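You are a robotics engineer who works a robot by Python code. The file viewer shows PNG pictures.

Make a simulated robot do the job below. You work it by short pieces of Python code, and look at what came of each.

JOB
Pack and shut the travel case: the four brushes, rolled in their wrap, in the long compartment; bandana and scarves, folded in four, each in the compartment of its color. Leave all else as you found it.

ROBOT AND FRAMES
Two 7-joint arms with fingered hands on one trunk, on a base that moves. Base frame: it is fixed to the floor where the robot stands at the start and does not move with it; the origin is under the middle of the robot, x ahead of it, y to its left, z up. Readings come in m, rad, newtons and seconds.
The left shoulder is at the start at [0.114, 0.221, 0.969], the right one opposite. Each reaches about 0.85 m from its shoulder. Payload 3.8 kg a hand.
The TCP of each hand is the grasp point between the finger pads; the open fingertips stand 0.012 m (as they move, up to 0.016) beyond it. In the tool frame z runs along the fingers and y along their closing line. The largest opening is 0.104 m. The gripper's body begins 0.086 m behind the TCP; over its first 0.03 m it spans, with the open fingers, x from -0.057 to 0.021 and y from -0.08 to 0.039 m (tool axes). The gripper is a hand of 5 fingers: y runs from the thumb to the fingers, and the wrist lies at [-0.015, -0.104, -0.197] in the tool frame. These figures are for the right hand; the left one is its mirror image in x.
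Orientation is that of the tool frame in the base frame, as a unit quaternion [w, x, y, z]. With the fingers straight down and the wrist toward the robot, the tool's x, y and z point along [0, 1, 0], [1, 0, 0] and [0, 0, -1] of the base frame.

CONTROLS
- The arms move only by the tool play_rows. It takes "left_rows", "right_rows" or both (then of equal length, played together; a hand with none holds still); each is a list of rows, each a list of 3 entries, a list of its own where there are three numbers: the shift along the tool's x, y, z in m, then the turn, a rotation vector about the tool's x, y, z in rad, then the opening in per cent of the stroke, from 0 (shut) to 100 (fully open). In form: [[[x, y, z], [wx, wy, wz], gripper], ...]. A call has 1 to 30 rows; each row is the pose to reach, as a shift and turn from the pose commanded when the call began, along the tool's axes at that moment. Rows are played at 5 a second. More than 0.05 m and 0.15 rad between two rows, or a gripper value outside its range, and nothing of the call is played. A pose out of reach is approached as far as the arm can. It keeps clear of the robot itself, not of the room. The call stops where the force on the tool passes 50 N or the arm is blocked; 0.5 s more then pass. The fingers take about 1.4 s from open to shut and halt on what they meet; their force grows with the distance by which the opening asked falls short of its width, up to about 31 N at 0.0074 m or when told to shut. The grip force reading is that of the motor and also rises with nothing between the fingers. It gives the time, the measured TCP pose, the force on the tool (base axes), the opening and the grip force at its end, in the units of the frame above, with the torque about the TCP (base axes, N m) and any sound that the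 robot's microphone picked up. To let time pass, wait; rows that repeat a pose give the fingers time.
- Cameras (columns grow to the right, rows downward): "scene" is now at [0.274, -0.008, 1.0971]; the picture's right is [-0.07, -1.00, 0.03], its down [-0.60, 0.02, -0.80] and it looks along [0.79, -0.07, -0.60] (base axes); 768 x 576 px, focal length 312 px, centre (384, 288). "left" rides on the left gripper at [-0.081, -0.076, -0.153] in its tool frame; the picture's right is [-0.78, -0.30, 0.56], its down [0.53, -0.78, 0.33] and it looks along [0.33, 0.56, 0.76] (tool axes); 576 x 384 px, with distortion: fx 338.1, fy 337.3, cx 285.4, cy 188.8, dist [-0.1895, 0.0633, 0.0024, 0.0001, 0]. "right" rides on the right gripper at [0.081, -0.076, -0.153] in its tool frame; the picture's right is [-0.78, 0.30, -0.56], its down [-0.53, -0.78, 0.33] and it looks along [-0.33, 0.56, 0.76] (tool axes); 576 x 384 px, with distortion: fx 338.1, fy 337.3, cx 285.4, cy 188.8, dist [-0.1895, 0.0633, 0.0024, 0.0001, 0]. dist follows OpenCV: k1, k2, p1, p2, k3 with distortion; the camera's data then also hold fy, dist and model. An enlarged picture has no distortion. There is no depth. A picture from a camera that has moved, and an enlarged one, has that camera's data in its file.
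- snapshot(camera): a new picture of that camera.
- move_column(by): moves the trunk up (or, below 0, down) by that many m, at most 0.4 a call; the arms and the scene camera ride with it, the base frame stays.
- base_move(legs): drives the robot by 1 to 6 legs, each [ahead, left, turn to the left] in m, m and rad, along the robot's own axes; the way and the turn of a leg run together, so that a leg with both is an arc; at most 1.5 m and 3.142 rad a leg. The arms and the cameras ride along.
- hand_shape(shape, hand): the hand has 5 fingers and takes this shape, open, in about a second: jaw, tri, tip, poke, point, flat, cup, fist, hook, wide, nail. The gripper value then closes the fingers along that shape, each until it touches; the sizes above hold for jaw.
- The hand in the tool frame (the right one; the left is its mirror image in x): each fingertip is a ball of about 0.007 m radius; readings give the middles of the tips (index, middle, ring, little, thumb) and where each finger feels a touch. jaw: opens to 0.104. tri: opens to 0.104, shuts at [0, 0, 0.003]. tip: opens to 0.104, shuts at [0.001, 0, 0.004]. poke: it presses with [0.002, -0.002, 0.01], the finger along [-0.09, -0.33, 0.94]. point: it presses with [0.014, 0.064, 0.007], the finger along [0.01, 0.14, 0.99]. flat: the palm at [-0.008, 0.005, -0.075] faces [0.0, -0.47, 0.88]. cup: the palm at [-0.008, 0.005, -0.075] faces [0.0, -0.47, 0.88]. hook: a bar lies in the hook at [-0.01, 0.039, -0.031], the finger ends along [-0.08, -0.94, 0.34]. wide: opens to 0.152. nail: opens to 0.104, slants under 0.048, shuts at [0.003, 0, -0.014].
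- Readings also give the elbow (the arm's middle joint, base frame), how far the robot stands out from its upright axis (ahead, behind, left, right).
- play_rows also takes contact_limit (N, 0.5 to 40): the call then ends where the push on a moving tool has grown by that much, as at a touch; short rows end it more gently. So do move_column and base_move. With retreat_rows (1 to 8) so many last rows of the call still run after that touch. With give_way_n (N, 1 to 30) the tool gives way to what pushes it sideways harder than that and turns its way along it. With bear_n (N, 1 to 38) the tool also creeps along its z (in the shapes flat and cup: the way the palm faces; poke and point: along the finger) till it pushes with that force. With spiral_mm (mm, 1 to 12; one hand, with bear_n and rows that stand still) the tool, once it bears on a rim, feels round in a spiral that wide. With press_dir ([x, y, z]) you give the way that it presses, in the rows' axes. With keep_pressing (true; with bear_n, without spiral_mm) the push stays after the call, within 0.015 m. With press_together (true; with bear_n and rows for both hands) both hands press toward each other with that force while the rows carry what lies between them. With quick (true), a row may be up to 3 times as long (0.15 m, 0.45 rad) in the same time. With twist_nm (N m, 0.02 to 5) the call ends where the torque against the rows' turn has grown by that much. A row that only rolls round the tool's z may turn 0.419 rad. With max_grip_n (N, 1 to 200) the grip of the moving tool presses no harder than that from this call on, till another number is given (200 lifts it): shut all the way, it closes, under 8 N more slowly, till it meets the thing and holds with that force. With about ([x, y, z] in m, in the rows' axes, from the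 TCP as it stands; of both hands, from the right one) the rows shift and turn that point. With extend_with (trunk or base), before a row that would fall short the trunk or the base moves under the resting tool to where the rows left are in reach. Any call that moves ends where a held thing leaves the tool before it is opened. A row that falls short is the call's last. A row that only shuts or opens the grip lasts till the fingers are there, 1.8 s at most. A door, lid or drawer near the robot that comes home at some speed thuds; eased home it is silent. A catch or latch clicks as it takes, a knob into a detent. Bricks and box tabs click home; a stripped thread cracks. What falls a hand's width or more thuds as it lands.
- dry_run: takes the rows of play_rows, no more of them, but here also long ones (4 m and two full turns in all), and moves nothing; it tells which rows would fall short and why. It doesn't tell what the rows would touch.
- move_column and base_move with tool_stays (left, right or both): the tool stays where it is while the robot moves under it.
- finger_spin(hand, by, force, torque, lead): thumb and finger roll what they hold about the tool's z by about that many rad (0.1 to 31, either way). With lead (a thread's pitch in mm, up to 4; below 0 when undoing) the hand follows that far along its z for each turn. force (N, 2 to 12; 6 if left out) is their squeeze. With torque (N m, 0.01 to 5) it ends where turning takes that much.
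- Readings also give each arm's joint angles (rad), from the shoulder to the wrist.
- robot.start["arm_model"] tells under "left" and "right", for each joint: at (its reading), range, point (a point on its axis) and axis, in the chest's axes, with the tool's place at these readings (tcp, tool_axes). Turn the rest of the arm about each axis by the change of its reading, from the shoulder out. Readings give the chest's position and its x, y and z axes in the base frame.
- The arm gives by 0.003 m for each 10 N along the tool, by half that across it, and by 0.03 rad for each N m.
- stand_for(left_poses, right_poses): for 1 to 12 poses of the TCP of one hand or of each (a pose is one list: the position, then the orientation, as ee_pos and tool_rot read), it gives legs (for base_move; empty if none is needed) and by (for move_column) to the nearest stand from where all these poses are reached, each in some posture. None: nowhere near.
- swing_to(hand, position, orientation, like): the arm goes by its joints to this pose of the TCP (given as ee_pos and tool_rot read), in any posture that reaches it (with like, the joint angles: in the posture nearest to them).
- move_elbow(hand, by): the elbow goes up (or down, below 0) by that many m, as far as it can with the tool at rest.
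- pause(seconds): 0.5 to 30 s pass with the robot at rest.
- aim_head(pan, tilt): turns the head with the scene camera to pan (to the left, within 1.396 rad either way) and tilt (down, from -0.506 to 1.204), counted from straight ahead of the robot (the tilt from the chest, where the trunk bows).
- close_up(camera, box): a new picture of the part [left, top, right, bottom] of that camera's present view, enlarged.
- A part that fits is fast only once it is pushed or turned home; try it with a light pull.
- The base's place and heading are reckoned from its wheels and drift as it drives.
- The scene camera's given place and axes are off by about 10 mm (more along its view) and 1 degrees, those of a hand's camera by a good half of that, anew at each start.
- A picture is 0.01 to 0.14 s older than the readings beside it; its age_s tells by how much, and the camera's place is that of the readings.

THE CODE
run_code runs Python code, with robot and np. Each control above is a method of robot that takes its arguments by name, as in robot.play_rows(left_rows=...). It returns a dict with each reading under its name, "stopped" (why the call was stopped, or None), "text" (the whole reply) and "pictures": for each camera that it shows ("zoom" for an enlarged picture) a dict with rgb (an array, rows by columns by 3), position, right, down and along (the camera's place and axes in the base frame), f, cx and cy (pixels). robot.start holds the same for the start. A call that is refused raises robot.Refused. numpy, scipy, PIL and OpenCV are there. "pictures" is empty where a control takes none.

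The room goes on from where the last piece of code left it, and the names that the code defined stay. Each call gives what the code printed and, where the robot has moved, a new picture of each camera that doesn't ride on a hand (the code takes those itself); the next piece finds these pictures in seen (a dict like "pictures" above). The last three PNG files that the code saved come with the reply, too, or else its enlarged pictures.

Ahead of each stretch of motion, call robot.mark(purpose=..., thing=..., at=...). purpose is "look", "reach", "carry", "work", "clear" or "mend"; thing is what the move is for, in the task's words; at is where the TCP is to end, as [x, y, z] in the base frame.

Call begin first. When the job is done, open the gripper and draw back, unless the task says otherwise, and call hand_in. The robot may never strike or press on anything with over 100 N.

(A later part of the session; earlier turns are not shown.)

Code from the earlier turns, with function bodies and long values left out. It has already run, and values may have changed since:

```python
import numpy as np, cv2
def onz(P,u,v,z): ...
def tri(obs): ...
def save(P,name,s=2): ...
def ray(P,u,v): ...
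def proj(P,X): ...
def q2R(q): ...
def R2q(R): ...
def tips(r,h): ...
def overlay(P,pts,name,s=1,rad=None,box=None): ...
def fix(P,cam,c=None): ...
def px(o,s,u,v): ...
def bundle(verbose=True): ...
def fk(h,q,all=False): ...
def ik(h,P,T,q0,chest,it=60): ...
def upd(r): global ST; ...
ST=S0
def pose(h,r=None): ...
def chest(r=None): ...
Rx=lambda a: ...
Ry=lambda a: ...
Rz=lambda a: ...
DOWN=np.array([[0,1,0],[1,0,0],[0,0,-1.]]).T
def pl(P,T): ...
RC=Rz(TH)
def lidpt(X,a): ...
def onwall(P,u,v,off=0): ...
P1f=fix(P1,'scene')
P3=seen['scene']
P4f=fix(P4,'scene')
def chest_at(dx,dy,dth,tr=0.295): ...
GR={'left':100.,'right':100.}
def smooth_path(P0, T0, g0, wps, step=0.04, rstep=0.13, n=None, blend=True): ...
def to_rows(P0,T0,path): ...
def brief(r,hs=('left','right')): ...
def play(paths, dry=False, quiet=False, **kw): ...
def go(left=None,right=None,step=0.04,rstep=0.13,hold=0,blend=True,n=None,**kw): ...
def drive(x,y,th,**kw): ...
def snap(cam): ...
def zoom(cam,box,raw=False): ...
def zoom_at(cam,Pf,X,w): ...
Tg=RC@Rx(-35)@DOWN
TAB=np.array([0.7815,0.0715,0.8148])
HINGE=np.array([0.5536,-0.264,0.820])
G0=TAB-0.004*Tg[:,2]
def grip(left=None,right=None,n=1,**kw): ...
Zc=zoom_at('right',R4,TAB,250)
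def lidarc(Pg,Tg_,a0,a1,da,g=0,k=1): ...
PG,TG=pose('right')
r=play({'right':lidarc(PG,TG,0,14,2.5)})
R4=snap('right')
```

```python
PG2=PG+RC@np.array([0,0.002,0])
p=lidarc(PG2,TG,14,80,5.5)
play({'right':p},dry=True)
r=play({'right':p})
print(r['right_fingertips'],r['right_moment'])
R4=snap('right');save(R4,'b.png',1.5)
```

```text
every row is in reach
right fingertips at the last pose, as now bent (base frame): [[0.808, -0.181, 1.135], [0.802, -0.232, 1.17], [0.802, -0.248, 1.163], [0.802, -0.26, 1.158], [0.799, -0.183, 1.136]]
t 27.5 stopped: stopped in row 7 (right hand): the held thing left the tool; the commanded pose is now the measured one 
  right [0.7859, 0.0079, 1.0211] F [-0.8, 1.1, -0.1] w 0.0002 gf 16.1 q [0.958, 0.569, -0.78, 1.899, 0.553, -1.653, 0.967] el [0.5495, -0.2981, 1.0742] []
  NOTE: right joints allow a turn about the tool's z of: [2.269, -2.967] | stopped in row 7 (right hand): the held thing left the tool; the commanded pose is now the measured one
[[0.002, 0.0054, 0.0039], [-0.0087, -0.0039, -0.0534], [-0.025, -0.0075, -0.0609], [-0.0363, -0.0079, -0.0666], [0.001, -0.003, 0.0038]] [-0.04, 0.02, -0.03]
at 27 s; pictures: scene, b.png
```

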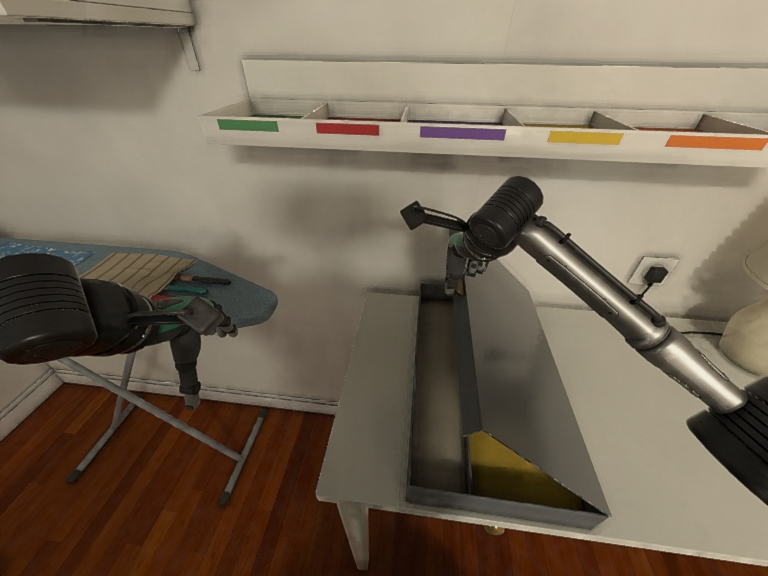

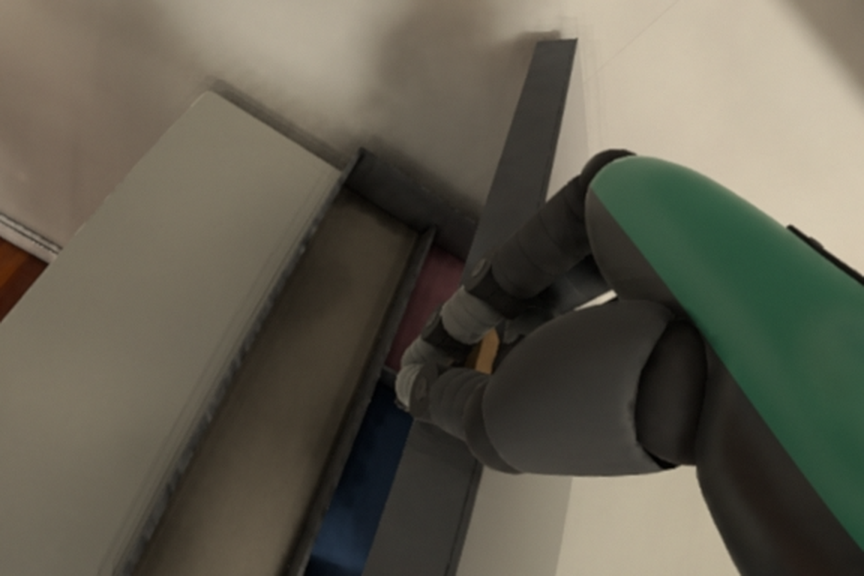

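```python
def lidang(P,P_0):
    a=RC.T@(P-HINGE);b=RC.T@(P_0-HINGE);return np.degrees(np.arctan2(a[2],a[1])-np.arctan2(b[2],b[1])),np.hypot(a[1],a[2]),np.hypot(b[1],b[2])
a_now=lidang(pose('right')[0],PG2);print(a_now)
S=fix(seen['scene'],'scene')
# lid angle from its near free corner
C0=np.array([0.5229,0.0362,0.822])
for a in(35,40,45,50): print(a,proj(S,lidpt(C0,a)))
r=play({'right':lidarc(PG2,TG,a_now[0],78,5.5)})
print(r['right_fingertips'],r['right_moment'])
R4=snap('right');save(R4,'b.png',1.5)
```

```text
(np.float64(39.15294627067821), np.float64(0.320979672777319), np.float64(0.3190653481100241))
35 [457.6753 441.4911]
40 [474.9383 434.7946]
45 [495.0109 428.4054]
50 [517.9342 422.4619]
t 29.6 stopped: None 
  right [0.7999, -0.1743, 1.1316] F [-0.6, 0.6, 0.7] w 0.0002 gf 15.6 q [0.48, 0.93, 0.106, 1.873, 1.374, -1.333, 0.681] el [0.4551, -0.4191, 1.0773] []
  NOTE: right joints allow a turn about the tool's z of: [2.618, -2.094]
[[0.002, 0.0054, 0.0039], [-0.0089, -0.0018, -0.0587], [-0.0251, -0.005, -0.0662], [-0.0372, -0.0054, -0.071], [0.001, -0.003, 0.0038]] [-0.01, -0.03, -0.01]
at 30 s; pictures: scene, b.png
```

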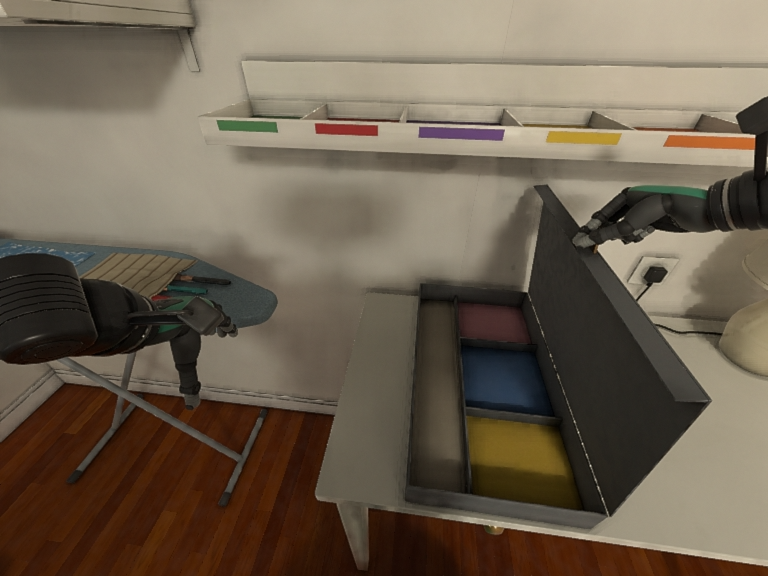

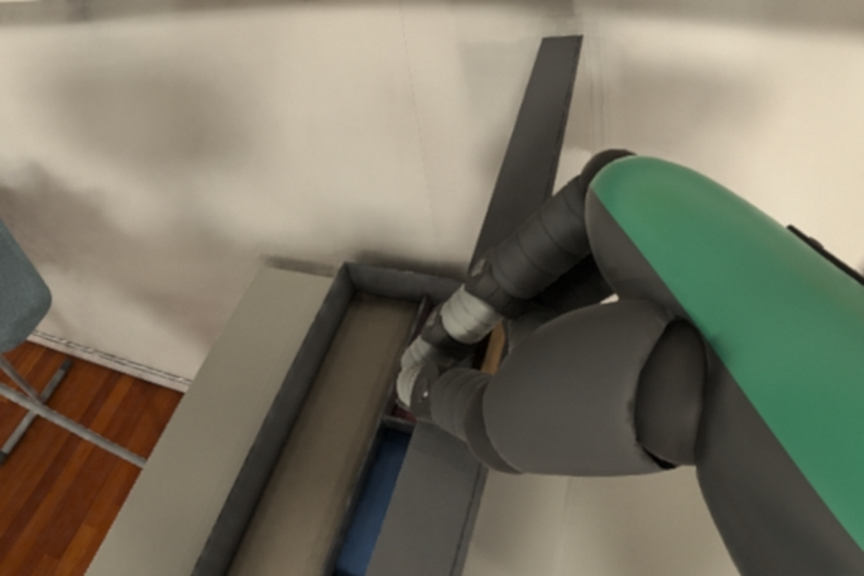

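```python
p=lidarc(PG2,TG,78,112,2.0)
play({'right':p},dry=True)
r=play({'right':p},contact_limit=3)
print(lidang(pose('right')[0],PG2),r['right_fingertips'],r['right_moment'])
R4=snap('right');save(R4,'b.png',1.5)
```

```text
every row is in reach
right fingertips at the last pose, as now bent (base frame): [[0.824, -0.354, 1.117], [0.821, -0.418, 1.121], [0.819, -0.429, 1.107], [0.819, -0.437, 1.096], [0.815, -0.356, 1.117]]
t 36.8 stopped: stopped in row 15 (right hand): the force on the tool changed by as much as was asked; the commanded pose now lies on the row's line, as far along as the tool got 
  right [0.8161, -0.3288, 1.1272] F [0.0, 0.8, 2.7] w 0.0002 gf 15.8 q [0.421, 0.826, 0.478, 1.314, 1.778, -1.487, 0.298] el [0.4478, -0.4116, 1.057] []
  NOTE: right joints allow a turn about the tool's z of: [1.571, -1.222] | stopped in row 15 (right hand): the force on the tool changed by as much as was asked; the commanded pose now lies on the row's line, as far along as the tool got
(np.float64(106.32295755620427), np.float64(0.3195221752709261), np.float64(0.3190653481100241)) [[0.002, 0.0054, 0.0039], [-0.0089, -0.0018, -0.0587], [-0.0251, -0.005, -0.0662], [-0.0372, -0.0054, -0.071], [0.001, -0.003, 0.0038]] [-0.02, 0.02, 0.0]
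at 37 s; pictures: scene, b.png
```

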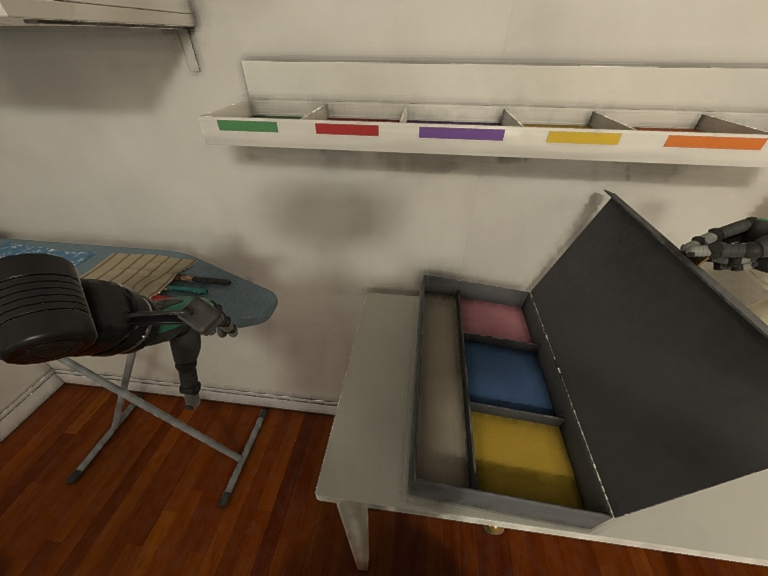

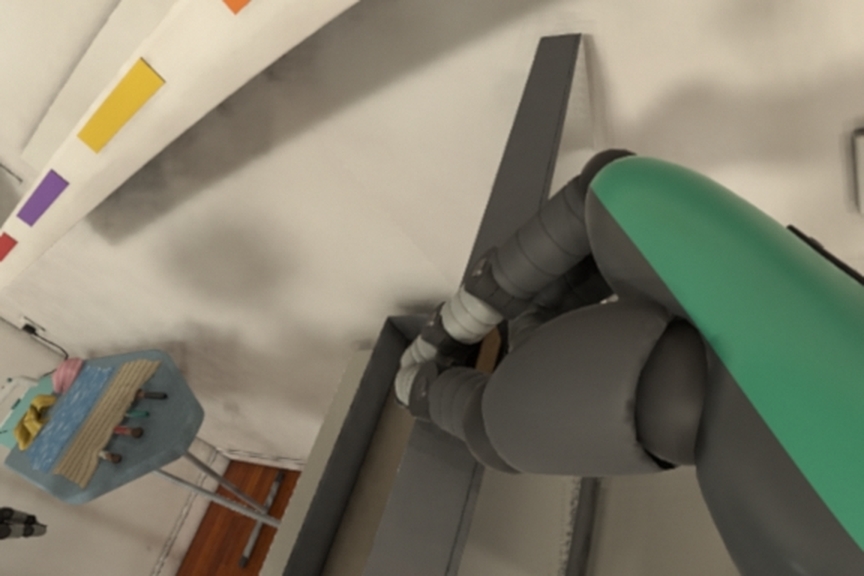

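```python
S=fix(seen['scene'],'scene')
print(onz(S,413,479,.822),onz(S,613,518,.822))
robot.mark(purpose='mend',thing='travel case (set it flat again)',at=list(lidpt(PG2,101.5)))
r=play({'right':lidarc(PG2,TG,106.3,101.5,1.2)})
S=snap('scene');Z=zoom('scene',[380,260,700,560]);save(Z,'a.png',1.3)
for a in(100,105,110): print(a,proj(S,lidpt([1.048,0.0855,0.822],a)))
```

```text
[0.5398 0.0231 0.822 ] [ 0.552  -0.2698  0.822 ]
t 38.0 stopped: None 
  right [0.8107, -0.3025, 1.1337] F [0.9, 1.5, 2.4] w 0.0002 gf 15.9 q [0.386, 0.829, 0.459, 1.454, 1.717, -1.44, 0.356] el [0.4413, -0.4134, 1.0493] []
  NOTE: right joints allow a turn about the tool's z of: [1.745, -1.396]
100 [594.1136 186.6927]
105 [605.6143 190.0278]
110 [616.2819 194.3347]
at 38 s; pictures: scene, a.png
```

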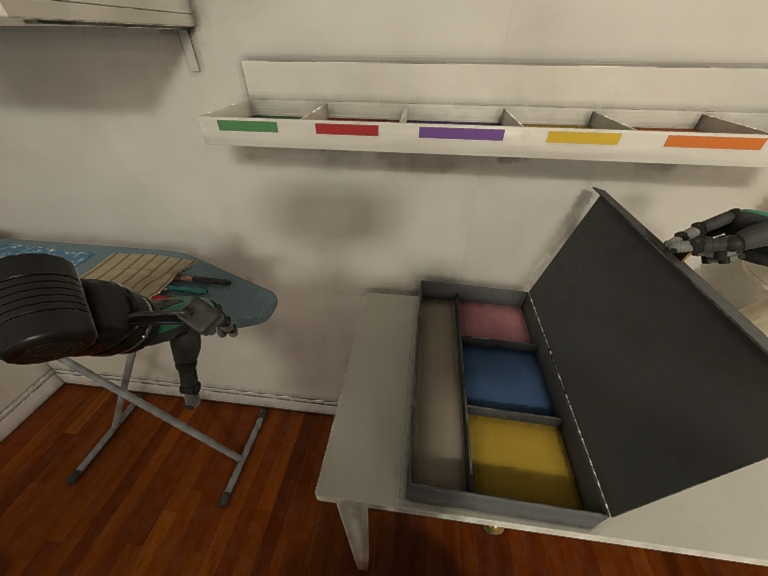

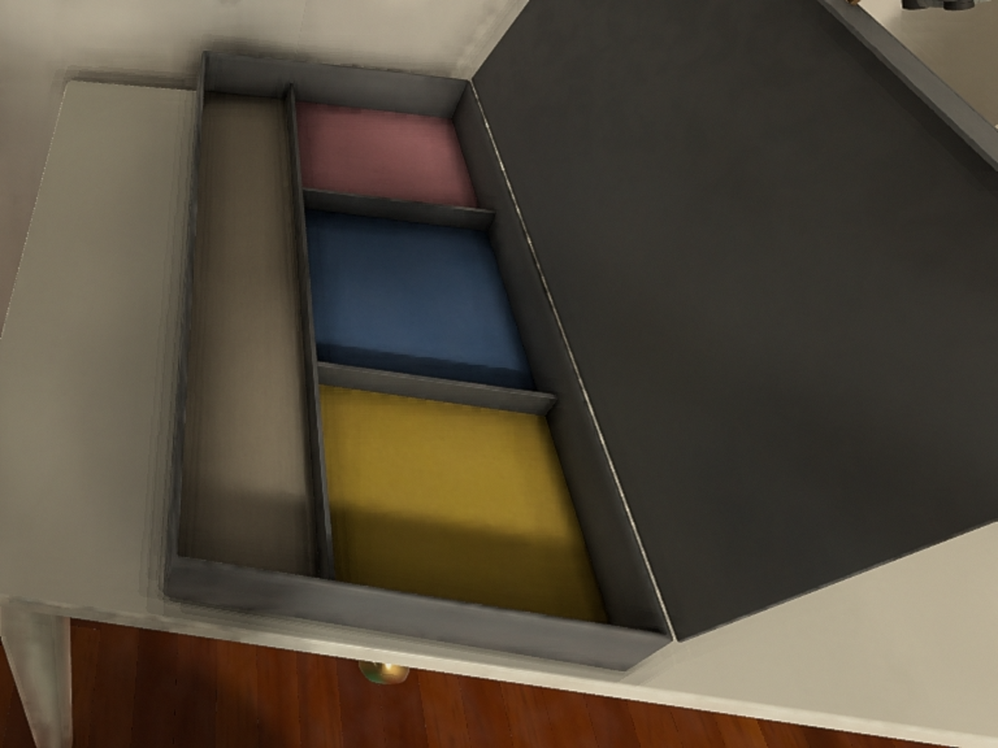

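```python
r=play({'right':lidarc(PG2,TG,101.5,99.5,1.0)})
robot.mark(purpose='clear',thing='lid of the travel case',at=[0.66,-0.07,1.03])
r=grip(right=62)
P,T=pose('right')
w=[(P+[-0.003,-0.012,0.045],T,62),([0.70,-0.24,1.20],RC@Rx(45)@DOWN,62),([0.66,-0.12,1.14],Rz(10)@Rx(15)@DOWN,62),([0.66,-0.07,1.03],Rz(12)@DOWN,62)]
r=go(right=w,dry=True)
if 'every row' in r['text']: r=go(right=w)
```

```text
t 38.8 stopped: None 
  right [0.8126, -0.2927, 1.1349] F [-2.0, 2.2, 2.0] w 0.0002 gf 16.3 q [0.386, 0.838, 0.436, 1.491, 1.693, -1.428, 0.382] el [0.4391, -0.4146, 1.0546] []
  NOTE: right joints allow a turn about the tool's z of: [1.745, -1.396]
t 40.0 stopped: None 
  right [0.8117, -0.2938, 1.1328] F [-0.6, -0.6, 0.2] w 0.0646 gf 0.0 q [0.386, 0.836, 0.438, 1.491, 1.693, -1.428, 0.382] el [0.4427, -0.4108, 1.0533] []
  NOTE: right joints allow a turn about the tool's z of: [1.745, -1.396]
every row is in reach
right fingertips at the last pose, as now bent (base frame): [[0.698, -0.061, 1.026], [0.657, -0.079, 1.077], [0.658, -0.096, 1.087], [0.659, -0.108, 1.093], [0.619, -0.079, 1.027]]
t 43.2 stopped: None 
  right [0.6593, -0.0685, 1.0306] F [-0.1, 0.3, -0.3] w 0.0653 gf 0.0 q [0.831, 0.979, -0.728, 2.443, 0.771, -1.702, 1.084] el [0.4954, -0.4067, 1.1047] []
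  NOTE: right joints allow a turn about the tool's z of: [1.745, -4.189]
at 43 s; pictures: scene
```

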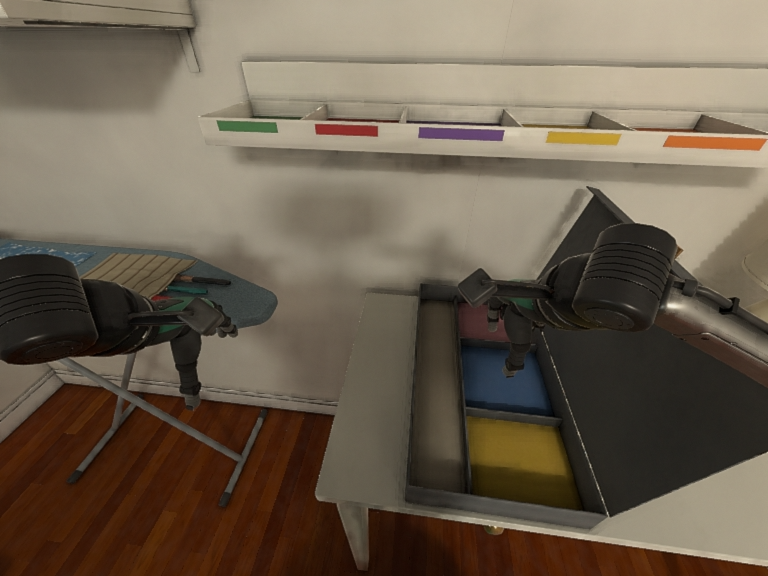

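```python
P6=seen['scene'];S=fix(P6,'scene')
def casef(X): return RC.T@(np.array(X)-[0.5229,0.0362,0])
print('rim',[casef(onz(S,*uv,.820)) for uv in[(406,486),(420,284),(608,514)]])
for z in(.79,.80,.81): print(z,[casef(onz(S,*uv,z)) for uv in[(466,407),(561,419),(461,339),(537,345),(457,295)]])
R5=snap('right');save(R5,'r.png',1.5)
L5=snap('left');save(L5,'l.png',1.5)
Z=zoom('scene',[0,200,290,400]);save(Z,'a.png',1.3)
for uv in[(277,300),(230,282),(115,252),(193,259),(0,240),(55,243),(95,250)]: print(uv,onz(S,*uv,.875))
P3f=fix(P3,'scene')
for uv in [(0,330),(0,308),(45,492),(20,242)]: print(uv,onz(P4f,*uv,.875))
for uv in [(290,223),(283,208),(370,191),(584,203),(470,223)]: print(uv,onz(P1f,*uv,.875))
```

```text
rim [array([ 0.0052, -0.0047,  0.82  ]), array([ 0.5236, -0.0069,  0.82  ]), array([ 0.0069, -0.3039,  0.82  ])]
0.79 [array([ 0.1726, -0.1147,  0.79  ]), array([ 0.171 , -0.2966,  0.79  ]), array([ 0.3555, -0.1163,  0.79  ]), array([ 0.3603, -0.2975,  0.79  ]), array([ 0.5251, -0.1155,  0.79  ])]
0.8 [array([ 0.1664, -0.1125,  0.8   ]), array([ 0.1648, -0.2914,  0.8   ]), array([ 0.3462, -0.1141,  0.8   ]), array([ 0.3508, -0.2922,  0.8   ]), array([ 0.5128, -0.1134,  0.8   ])]
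0.81 [array([ 0.1602, -0.1104,  0.81  ]), array([ 0.1587, -0.2861,  0.81  ]), array([ 0.3368, -0.1119,  0.81  ]), array([ 0.3414, -0.2869,  0.81  ]), array([ 0.5005, -0.1112,  0.81  ])]
(277, 300) [0.836  0.3984 0.875 ]
(230, 282) [0.874  0.5495 0.875 ]
(115, 252) [0.9276 0.9599 0.875 ]
(193, 259) [0.9459 0.7141 0.875 ]
(0, 240) [0.9062 1.3617 0.875 ]
(55, 243) [0.9294 1.1803 0.875 ]
(95, 250) [0.9236 1.0263 0.875 ]
(0, 330) [0.5716 0.8218 0.875 ]
(0, 308) [0.6406 0.8875 0.875 ]
(45, 492) [0.2678 0.4706 0.875 ]
(20, 242) [0.9355 1.108  0.875 ]
(290, 223) [0.5525 1.4699 0.875 ]
(283, 208) [0.6846 2.0042 0.875 ]
(370, 191) [0.9277 1.3679 0.875 ]
(584, 203) [0.8196 0.3858 0.875 ]
(470, 223) [0.6973 0.564  0.875 ]
at 43 s; pictures: r.png, l.png, a.png
```

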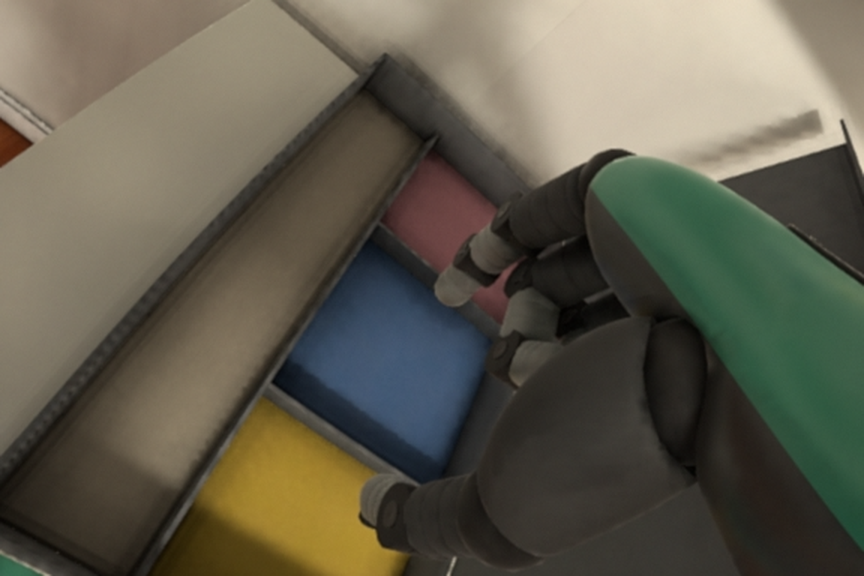

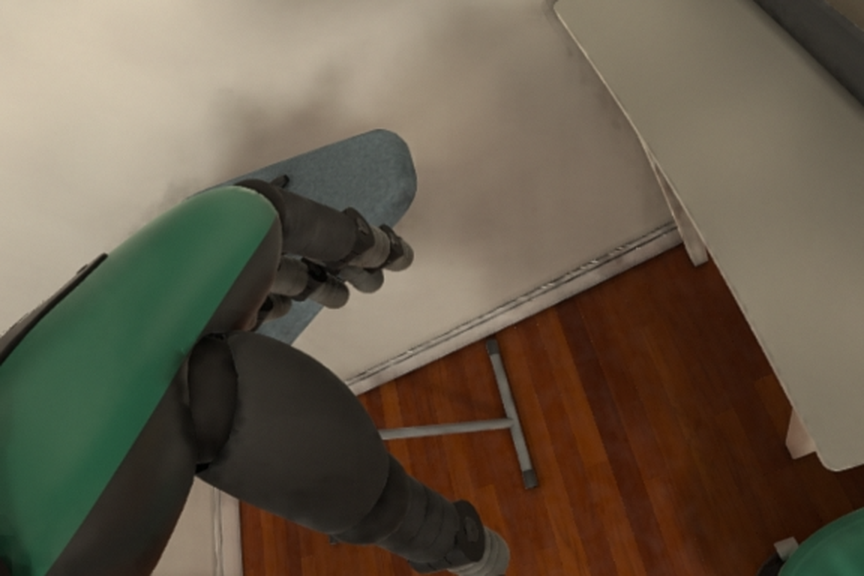

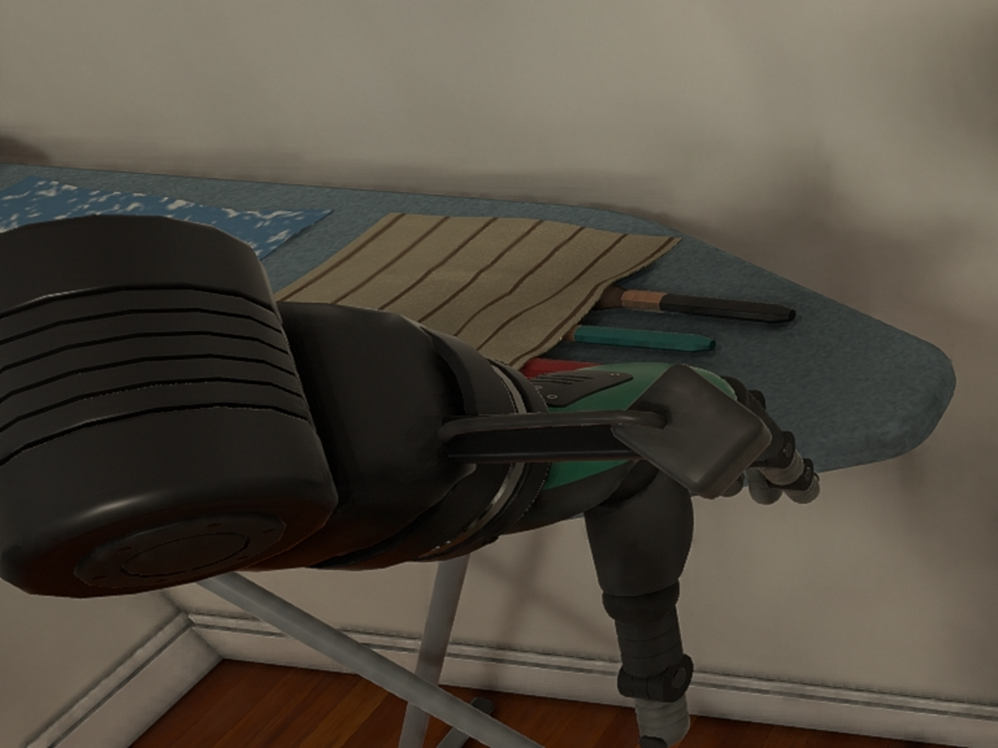

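```python
def legs_to(wps):
    X,Y,H=ST['robot x, y, heading'];L=[]
    for x,y,th in wps:
        d=Rz(-np.degrees(H))@[x-X,y-Y,0];dt=np.radians(th)-H
        k=1 if abs(dt)<1e-6 else (dt/2)/np.sin(dt/2);v=k*Rz(-np.degrees(dt/2))@d
        L.append([float(v[0]),float(v[1]),float(dt)]);X,Y,H=x,y,np.radians(th)
    return L
def drive(wps,**kw):
    r=upd(robot.base_move(legs=legs_to(wps),**kw));print('base',r['robot x, y, heading'],r['stopped'],'t',r['time']);return r
robot.mark(purpose='reach',thing='the four brushes',at=[0.66,0.63,1.03])
r=drive([(0.14,0.05,10),(0.25,0.74,5)])
r=upd(robot.aim_head(pan=0.0,tilt=0.72))
brief(r)
```

```text
base [0.2481, 0.7375, 0.096] None t 48.1
t 49.2 stopped: None 
  left [0.6063, 1.0152, 1.0125] F [-0.2, -1.0, 0.3] w 0.1037 gf 0.0 q [0.836, 1.529, -0.808, 2.51, 0.965, -1.223, 1.068] el [0.2677, 1.2537, 1.2119] []
  right [0.6629, 0.6174, 1.0296] F [-0.1, -0.1, -0.6] w 0.0653 gf 0.1 q [0.833, 0.977, -0.73, 2.443, 0.768, -1.705, 1.084] el [0.4602, 0.303, 1.1046] []
at 49 s; pictures: scene
```

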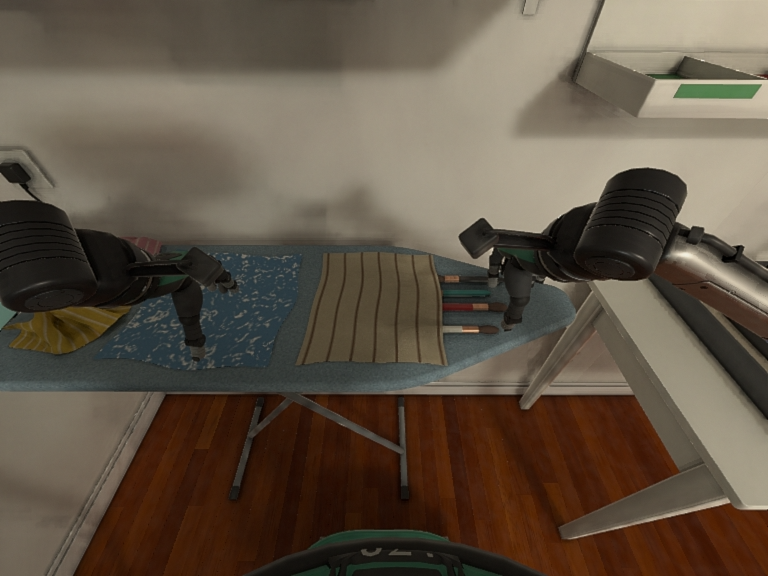

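```python
P7=seen['scene'];S=fix(P7,'scene')
Zw=zoom('scene',[280,220,520,400]);save(Zw,'a.png',1.4)
Zb=zoom('scene',[410,255,538,351]);save(Zb,'b.png',1.4)
R6=snap('right');save(R6,'r.png',2)
L6=snap('left')
```

```text
at 49 s; pictures: a.png, b.png, r.png
```

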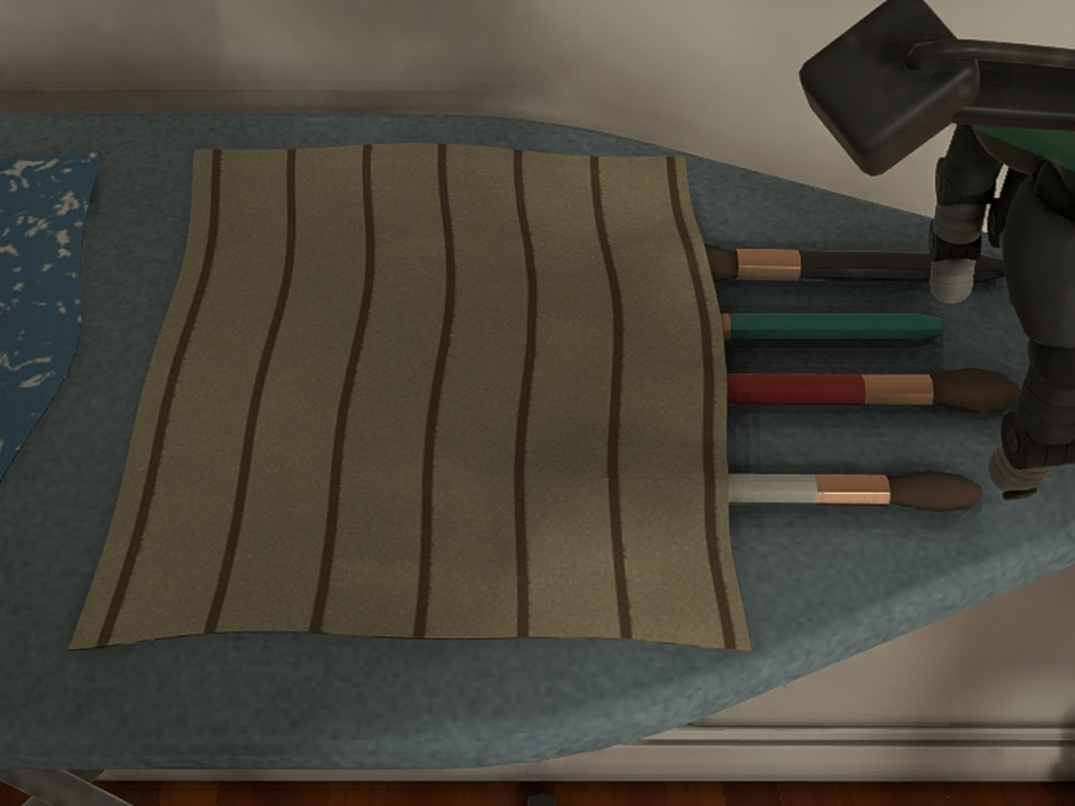

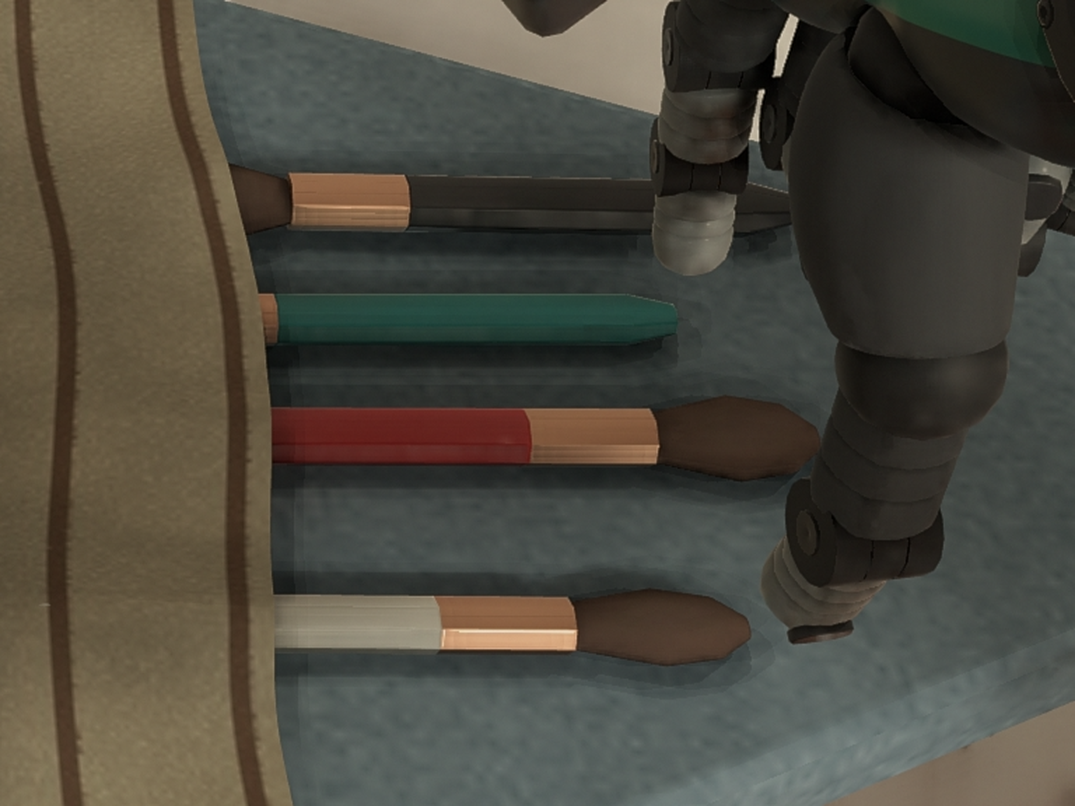

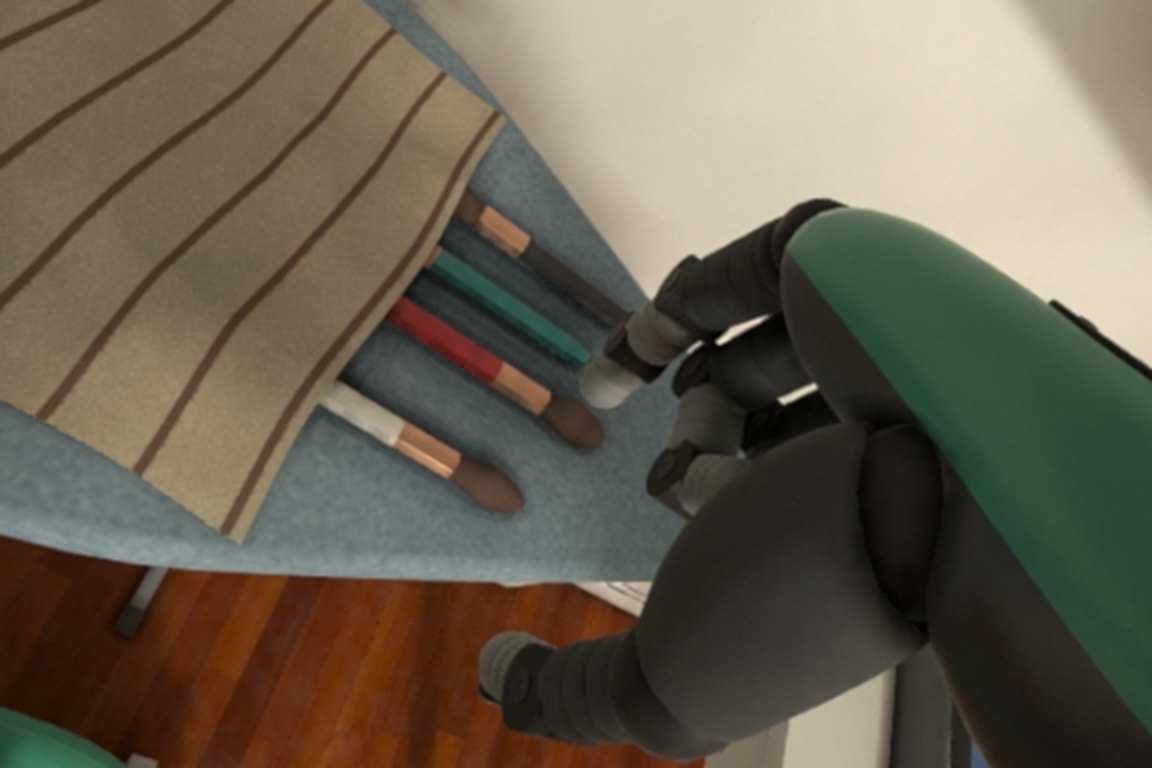

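```python
def t2(a,b): return tri([(Zb,a[0]/1.4,a[1]/1.4),(R6,b[0]/2,b[1]/2)])
print('white tip',t2((750,630),(523,503)))
print('red tip',t2((820,440),(603,441)))
print('green end',t2((678,318),(590,358)))
print('white ferrule L',t2((441,623),(399,433)),'R',t2((576,623),(453,464)))
print('red ferrule L',t2((531,436),(497,372)),'R',t2((658,436),(543,401)))
print('black ferrule L',t2((292,200),(481,218)),'R',t2((410,200),(523,246)))
print('wrap NR',tri([(Zw,751/1.4,650/1.4),(R6,240/2,545/2)]),'FR',tri([(Zw,685/1.4,157/1.4),(R6,507/2,119/2)]))
save(L6,'l.png',2)
for uv in[(71,648),(751,650),(685,157),(195,150),(100,153)]: print(onz(Zw,uv[0]/1.4,uv[1]/1.4,.878))
print(ST['right_fingertips'])
overlay(Zb,tips(ST,'right'),'b.png',1.4,0.007)
```

```text
white tip (array([0.728 , 0.5642, 0.879 ]), [array([ 0.8, -0.2]), array([-0.2, -0.1])])
red tip (array([0.7826, 0.5401, 0.8852]), [array([ 2.4, -1.3]), array([-0.8, -0.1])])
green end (array([0.8345, 0.5622, 0.8707]), [array([ 3.2, -1.2]), array([-1. , -0.2])])
white ferrule L (array([0.7177, 0.6362, 0.8861]), [array([-0.7, -0.2]), array([0.2, 0.2])]) R (array([0.7205, 0.6065, 0.8861]), [array([-2.2, -0.1]), array([0.6, 0.4])])
red ferrule L (array([0.7788, 0.6092, 0.8826]), [array([-0.9, -0.1]), array([0.2, 0.2])]) R (array([0.7833, 0.5785, 0.8807]), [array([-1.9,  0.3]), array([0.5, 0.3])])
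black ferrule L (array([0.8566, 0.6624, 0.8813]), [array([0.4, 0.5]), array([-0. , -0.2])]) R (array([0.8534, 0.6338, 0.888 ]), [array([-1.6, -1.4]), array([0.1, 0.6])])
wrap NR (array([0.6398, 0.6669, 0.8834]), [array([0.3, 0.1]), array([-0.1, -0.1])]) FR (array([0.9405, 0.6869, 0.8785]), [array([ 0. , -0.6]), array([-0.2,  0.3])])
[0.6186 0.9286 0.878 ]
[0.6431 0.6661 0.878 ]
[0.9404 0.6869 0.878 ]
[0.92   0.9496 0.878 ]
[0.9125 0.9997 0.878 ]
[[0.0004, 0.0387, 0.0042], [-0.0089, -0.0043, -0.0469], [-0.0253, -0.0069, -0.0554], [-0.0373, -0.0077, -0.0623], [-0.0002, -0.0413, 0.0034]]
at 49 s; pictures: l.png, b.png
```

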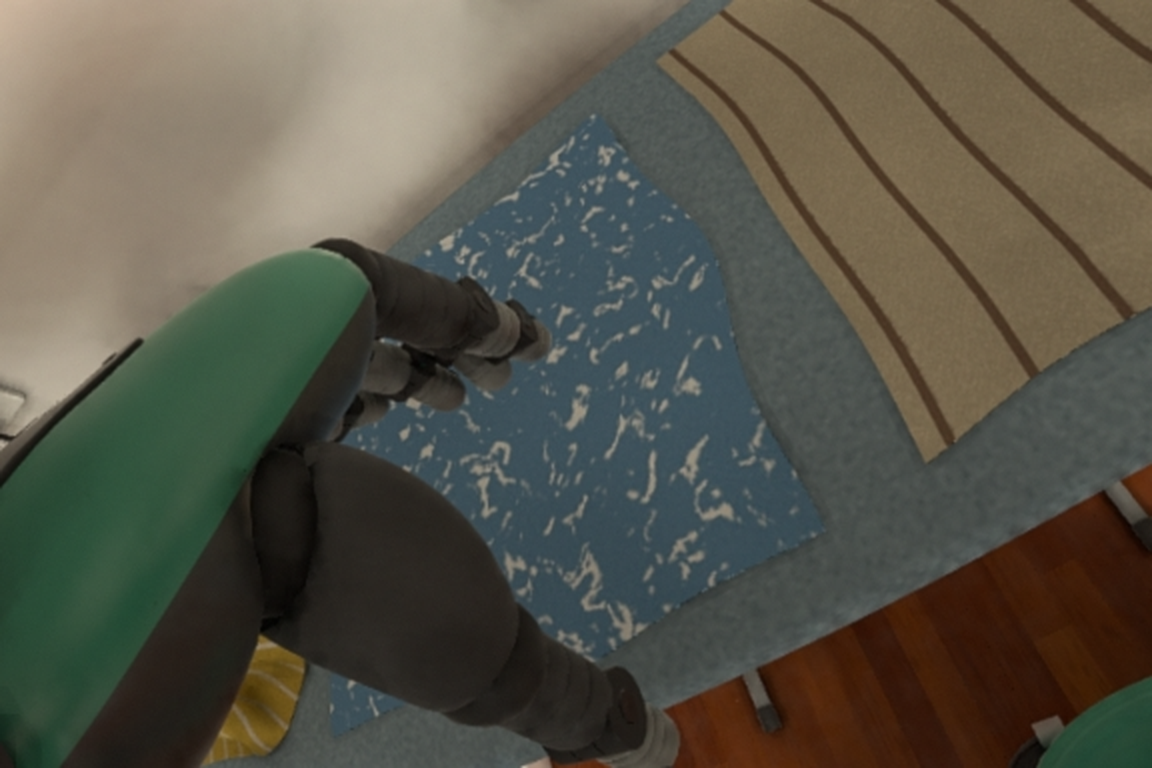

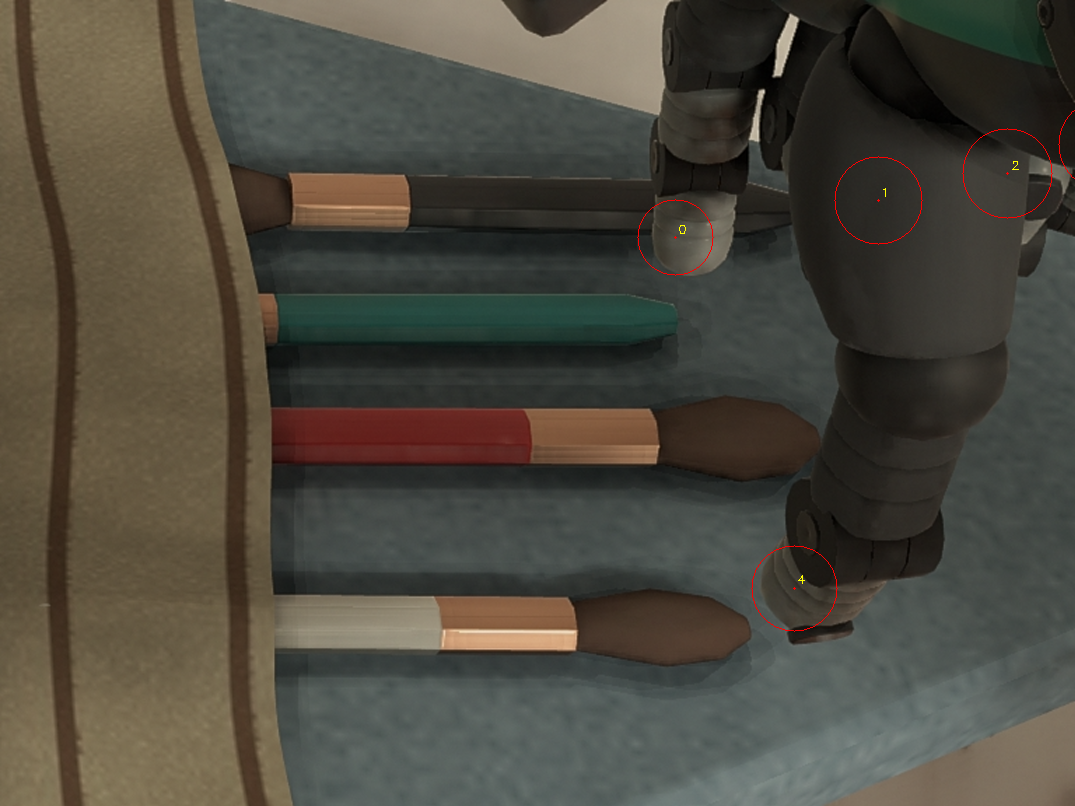

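```python
BO=np.array([0.6431,0.6661,0]);RB=Rz(5.0)
def B(a,b,z): return BO+RB@np.array([a,b,0])+[0,0,z]
def toB(X): v=RB.T@(np.array(X)-BO); return v
TD=RB@DOWN
for n,uvs in dict(black=[(292,202),(410,202),(650,204)],green=[(277,320),(630,320),(678,318)],red=[(272,435),(531,436),(820,440)],white=[(275,622),(441,623),(750,630)]).items():
    print(n,[toB(onz(Zb,u/1.4,v/1.4,.882)) for u,v in uvs])
print('wrap',[toB(onz(Zw,uv[0]/1.4,uv[1]/1.4,.878)) for uv in[(71,648),(751,650),(685,157),(195,150),(420,143),(420,636)]])
print('board edges',[toB(onz(Zw,uv[0]/1.4,uv[1]/1.4,.872)) for uv in[(100,114),(400,115),(100,740),(400,740)]],'wall',toB([1.06,0.23,0]))
robot.mark(purpose='reach',thing='black brush',at=list(B(0.211,-0.075,0.886)))
w=[(B(0.211,-0.075,0.935),TD,29)]
r=go(right=w,dry=True)
r=go(right=w)
R7=snap('right');Z=zoom_at('right',R7,B(.2,-.06,.88),300);save(Z,'a.png',1.8)
print(r['right_fingertips'])
```

```text
black [array([ 0.2111, -0.0219,  0.882 ]), array([ 0.2114, -0.0529,  0.882 ]), array([ 0.2114, -0.1158,  0.882 ])]
green [array([ 0.1685, -0.0126,  0.882 ]), array([ 0.1694, -0.1013,  0.882 ]), array([ 0.1703, -0.1136,  0.882 ])]
red [array([ 0.1304, -0.0066,  0.882 ]), array([ 0.1307, -0.069 ,  0.882 ]), array([ 0.1302, -0.1384,  0.882 ])]
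white [array([ 0.0746, -0.0003,  0.882 ]), array([ 0.0747, -0.0378,  0.882 ]), array([ 0.0734, -0.1073,  0.882 ])]
wrap [array([-0.0015,  0.2636,  0.878 ]), array([ 0.    , -0.0001,  0.878 ]), array([ 0.298 , -0.0052,  0.878 ]), array([0.3006, 0.2583, 0.878 ]), array([0.308 , 0.1374, 0.878 ]), array([0.005 , 0.1286, 0.878 ])]
board edges [array([0.3387, 0.3177, 0.872 ]), array([0.34  , 0.1496, 0.872 ]), array([-0.0365,  0.2469,  0.872 ]), array([-0.0355,  0.135 ,  0.872 ])] wall [ 0.3773 -0.4708  0.    ]
every row is in reach
right fingertips at the last pose, as now bent (base frame): [[0.898, 0.613, 0.932], [0.856, 0.6, 0.983], [0.854, 0.584, 0.992], [0.854, 0.572, 0.998], [0.818, 0.606, 0.933]]
t 51.1 stopped: None 
  right [0.8582, 0.6102, 0.936] F [-0.5, -0.2, -0.7] w 0.0318 gf 0.1 q [0.942, 0.682, -0.876, 1.63, 0.627, -1.29, 0.724] el [0.5117, 0.3749, 1.0803] []
  NOTE: right joints allow a turn about the tool's z of: [1.92, -1.92]
[[0.001, 0.0216, 0.0041], [-0.0089, -0.0043, -0.0469], [-0.0252, -0.007, -0.0555], [-0.0373, -0.0077, -0.0623], [-0.0002, -0.0229, 0.0032]]
at 51 s; pictures: scene, a.png
```

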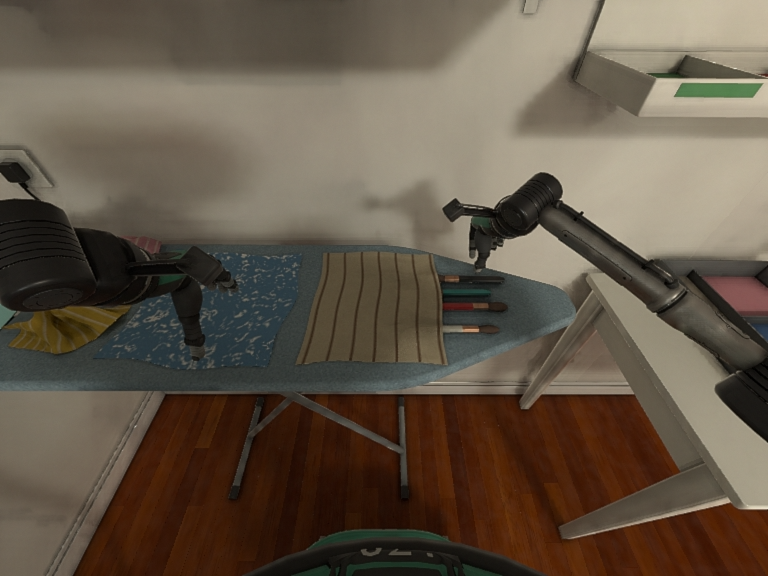

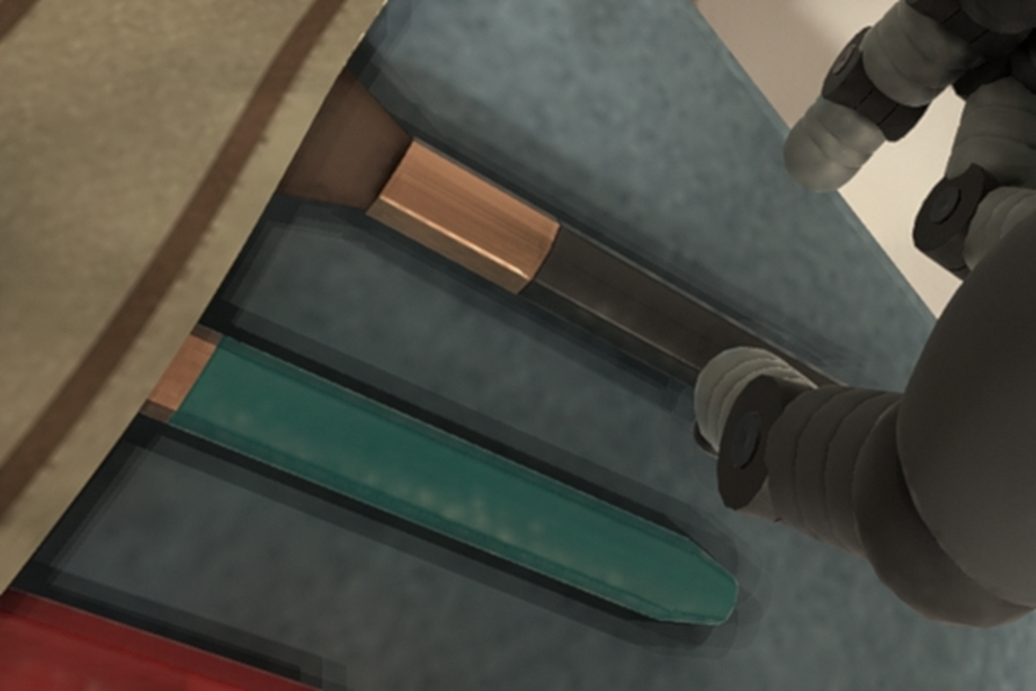

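```python
Zs=zoom('scene',[410,255,538,351])
print(toB(tri([(Zb,292/1.4,200/1.4),(Z,392/1.8,178/1.8)])[0]),toB(tri([(Zb,410/1.4,200/1.4),(Z,545/1.8,256/1.8)])[0]))
print(toB(onz(Z,392/1.8,178/1.8,.885)),toB(onz(Z,545/1.8,256/1.8,.885)),toB(onz(Z,197/1.8,378/1.8,.885)),toB(onz(Z,730/1.8,600/1.8,.883)))
r=go(right=[(B(0.2105,-0.07,0.895),TD,28)],step=0.025)
r=go(right=[(B(0.2105,-0.07,0.879),TD,28)],step=0.004,contact_limit=2.0)
print(toB(pose('right')[0]))
R8=snap('right');Z=zoom_at('right',R8,pose('right')[0],250);save(Z,'a.png',1.5)
```

```text
[ 0.2058 -0.0202  0.8879] [ 0.2067 -0.0512  0.8873]
[ 0.2068 -0.0204  0.885 ] [ 0.2075 -0.0517  0.885 ] [ 0.1651 -0.0108  0.885 ] [ 0.1666 -0.1135  0.883 ]
t 52.2 stopped: None 
  right [0.8589, 0.615, 0.8949] F [0.2, -0.3, 0.5] w 0.0314 gf 0.1 q [0.885, 0.656, -0.897, 1.578, 0.572, -1.204, 0.742] el [0.5062, 0.3803, 1.0665] []
  NOTE: right joints allow a turn about the tool's z of: [1.92, -1.745]
t 53.4 stopped: stopped in row 3 (right hand): the force on the tool changed by as much as was asked; the commanded pose now lies on the row's line, as far along as the tool got 
  right [0.8599, 0.6141, 0.8915] F [0.2, -0.2, 0.7] w 0.0314 gf 0.0 q [0.88, 0.653, -0.899, 1.571, 0.567, -1.194, 0.74] el [0.5041, 0.3795, 1.0648] [('right_touch', [[0.0032, 0.0235, 0.012], None, None, None, None])]
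  NOTE: right joints allow a turn about the tool's z of: [1.92, -1.745] | stopped in row 3 (right hand): the force on the tool changed by as much as was asked; the commanded pose now lies on the row's line, as far along as the tool got
[ 0.2114 -0.0707  0.8915]
at 53 s; pictures: scene, a.png
```

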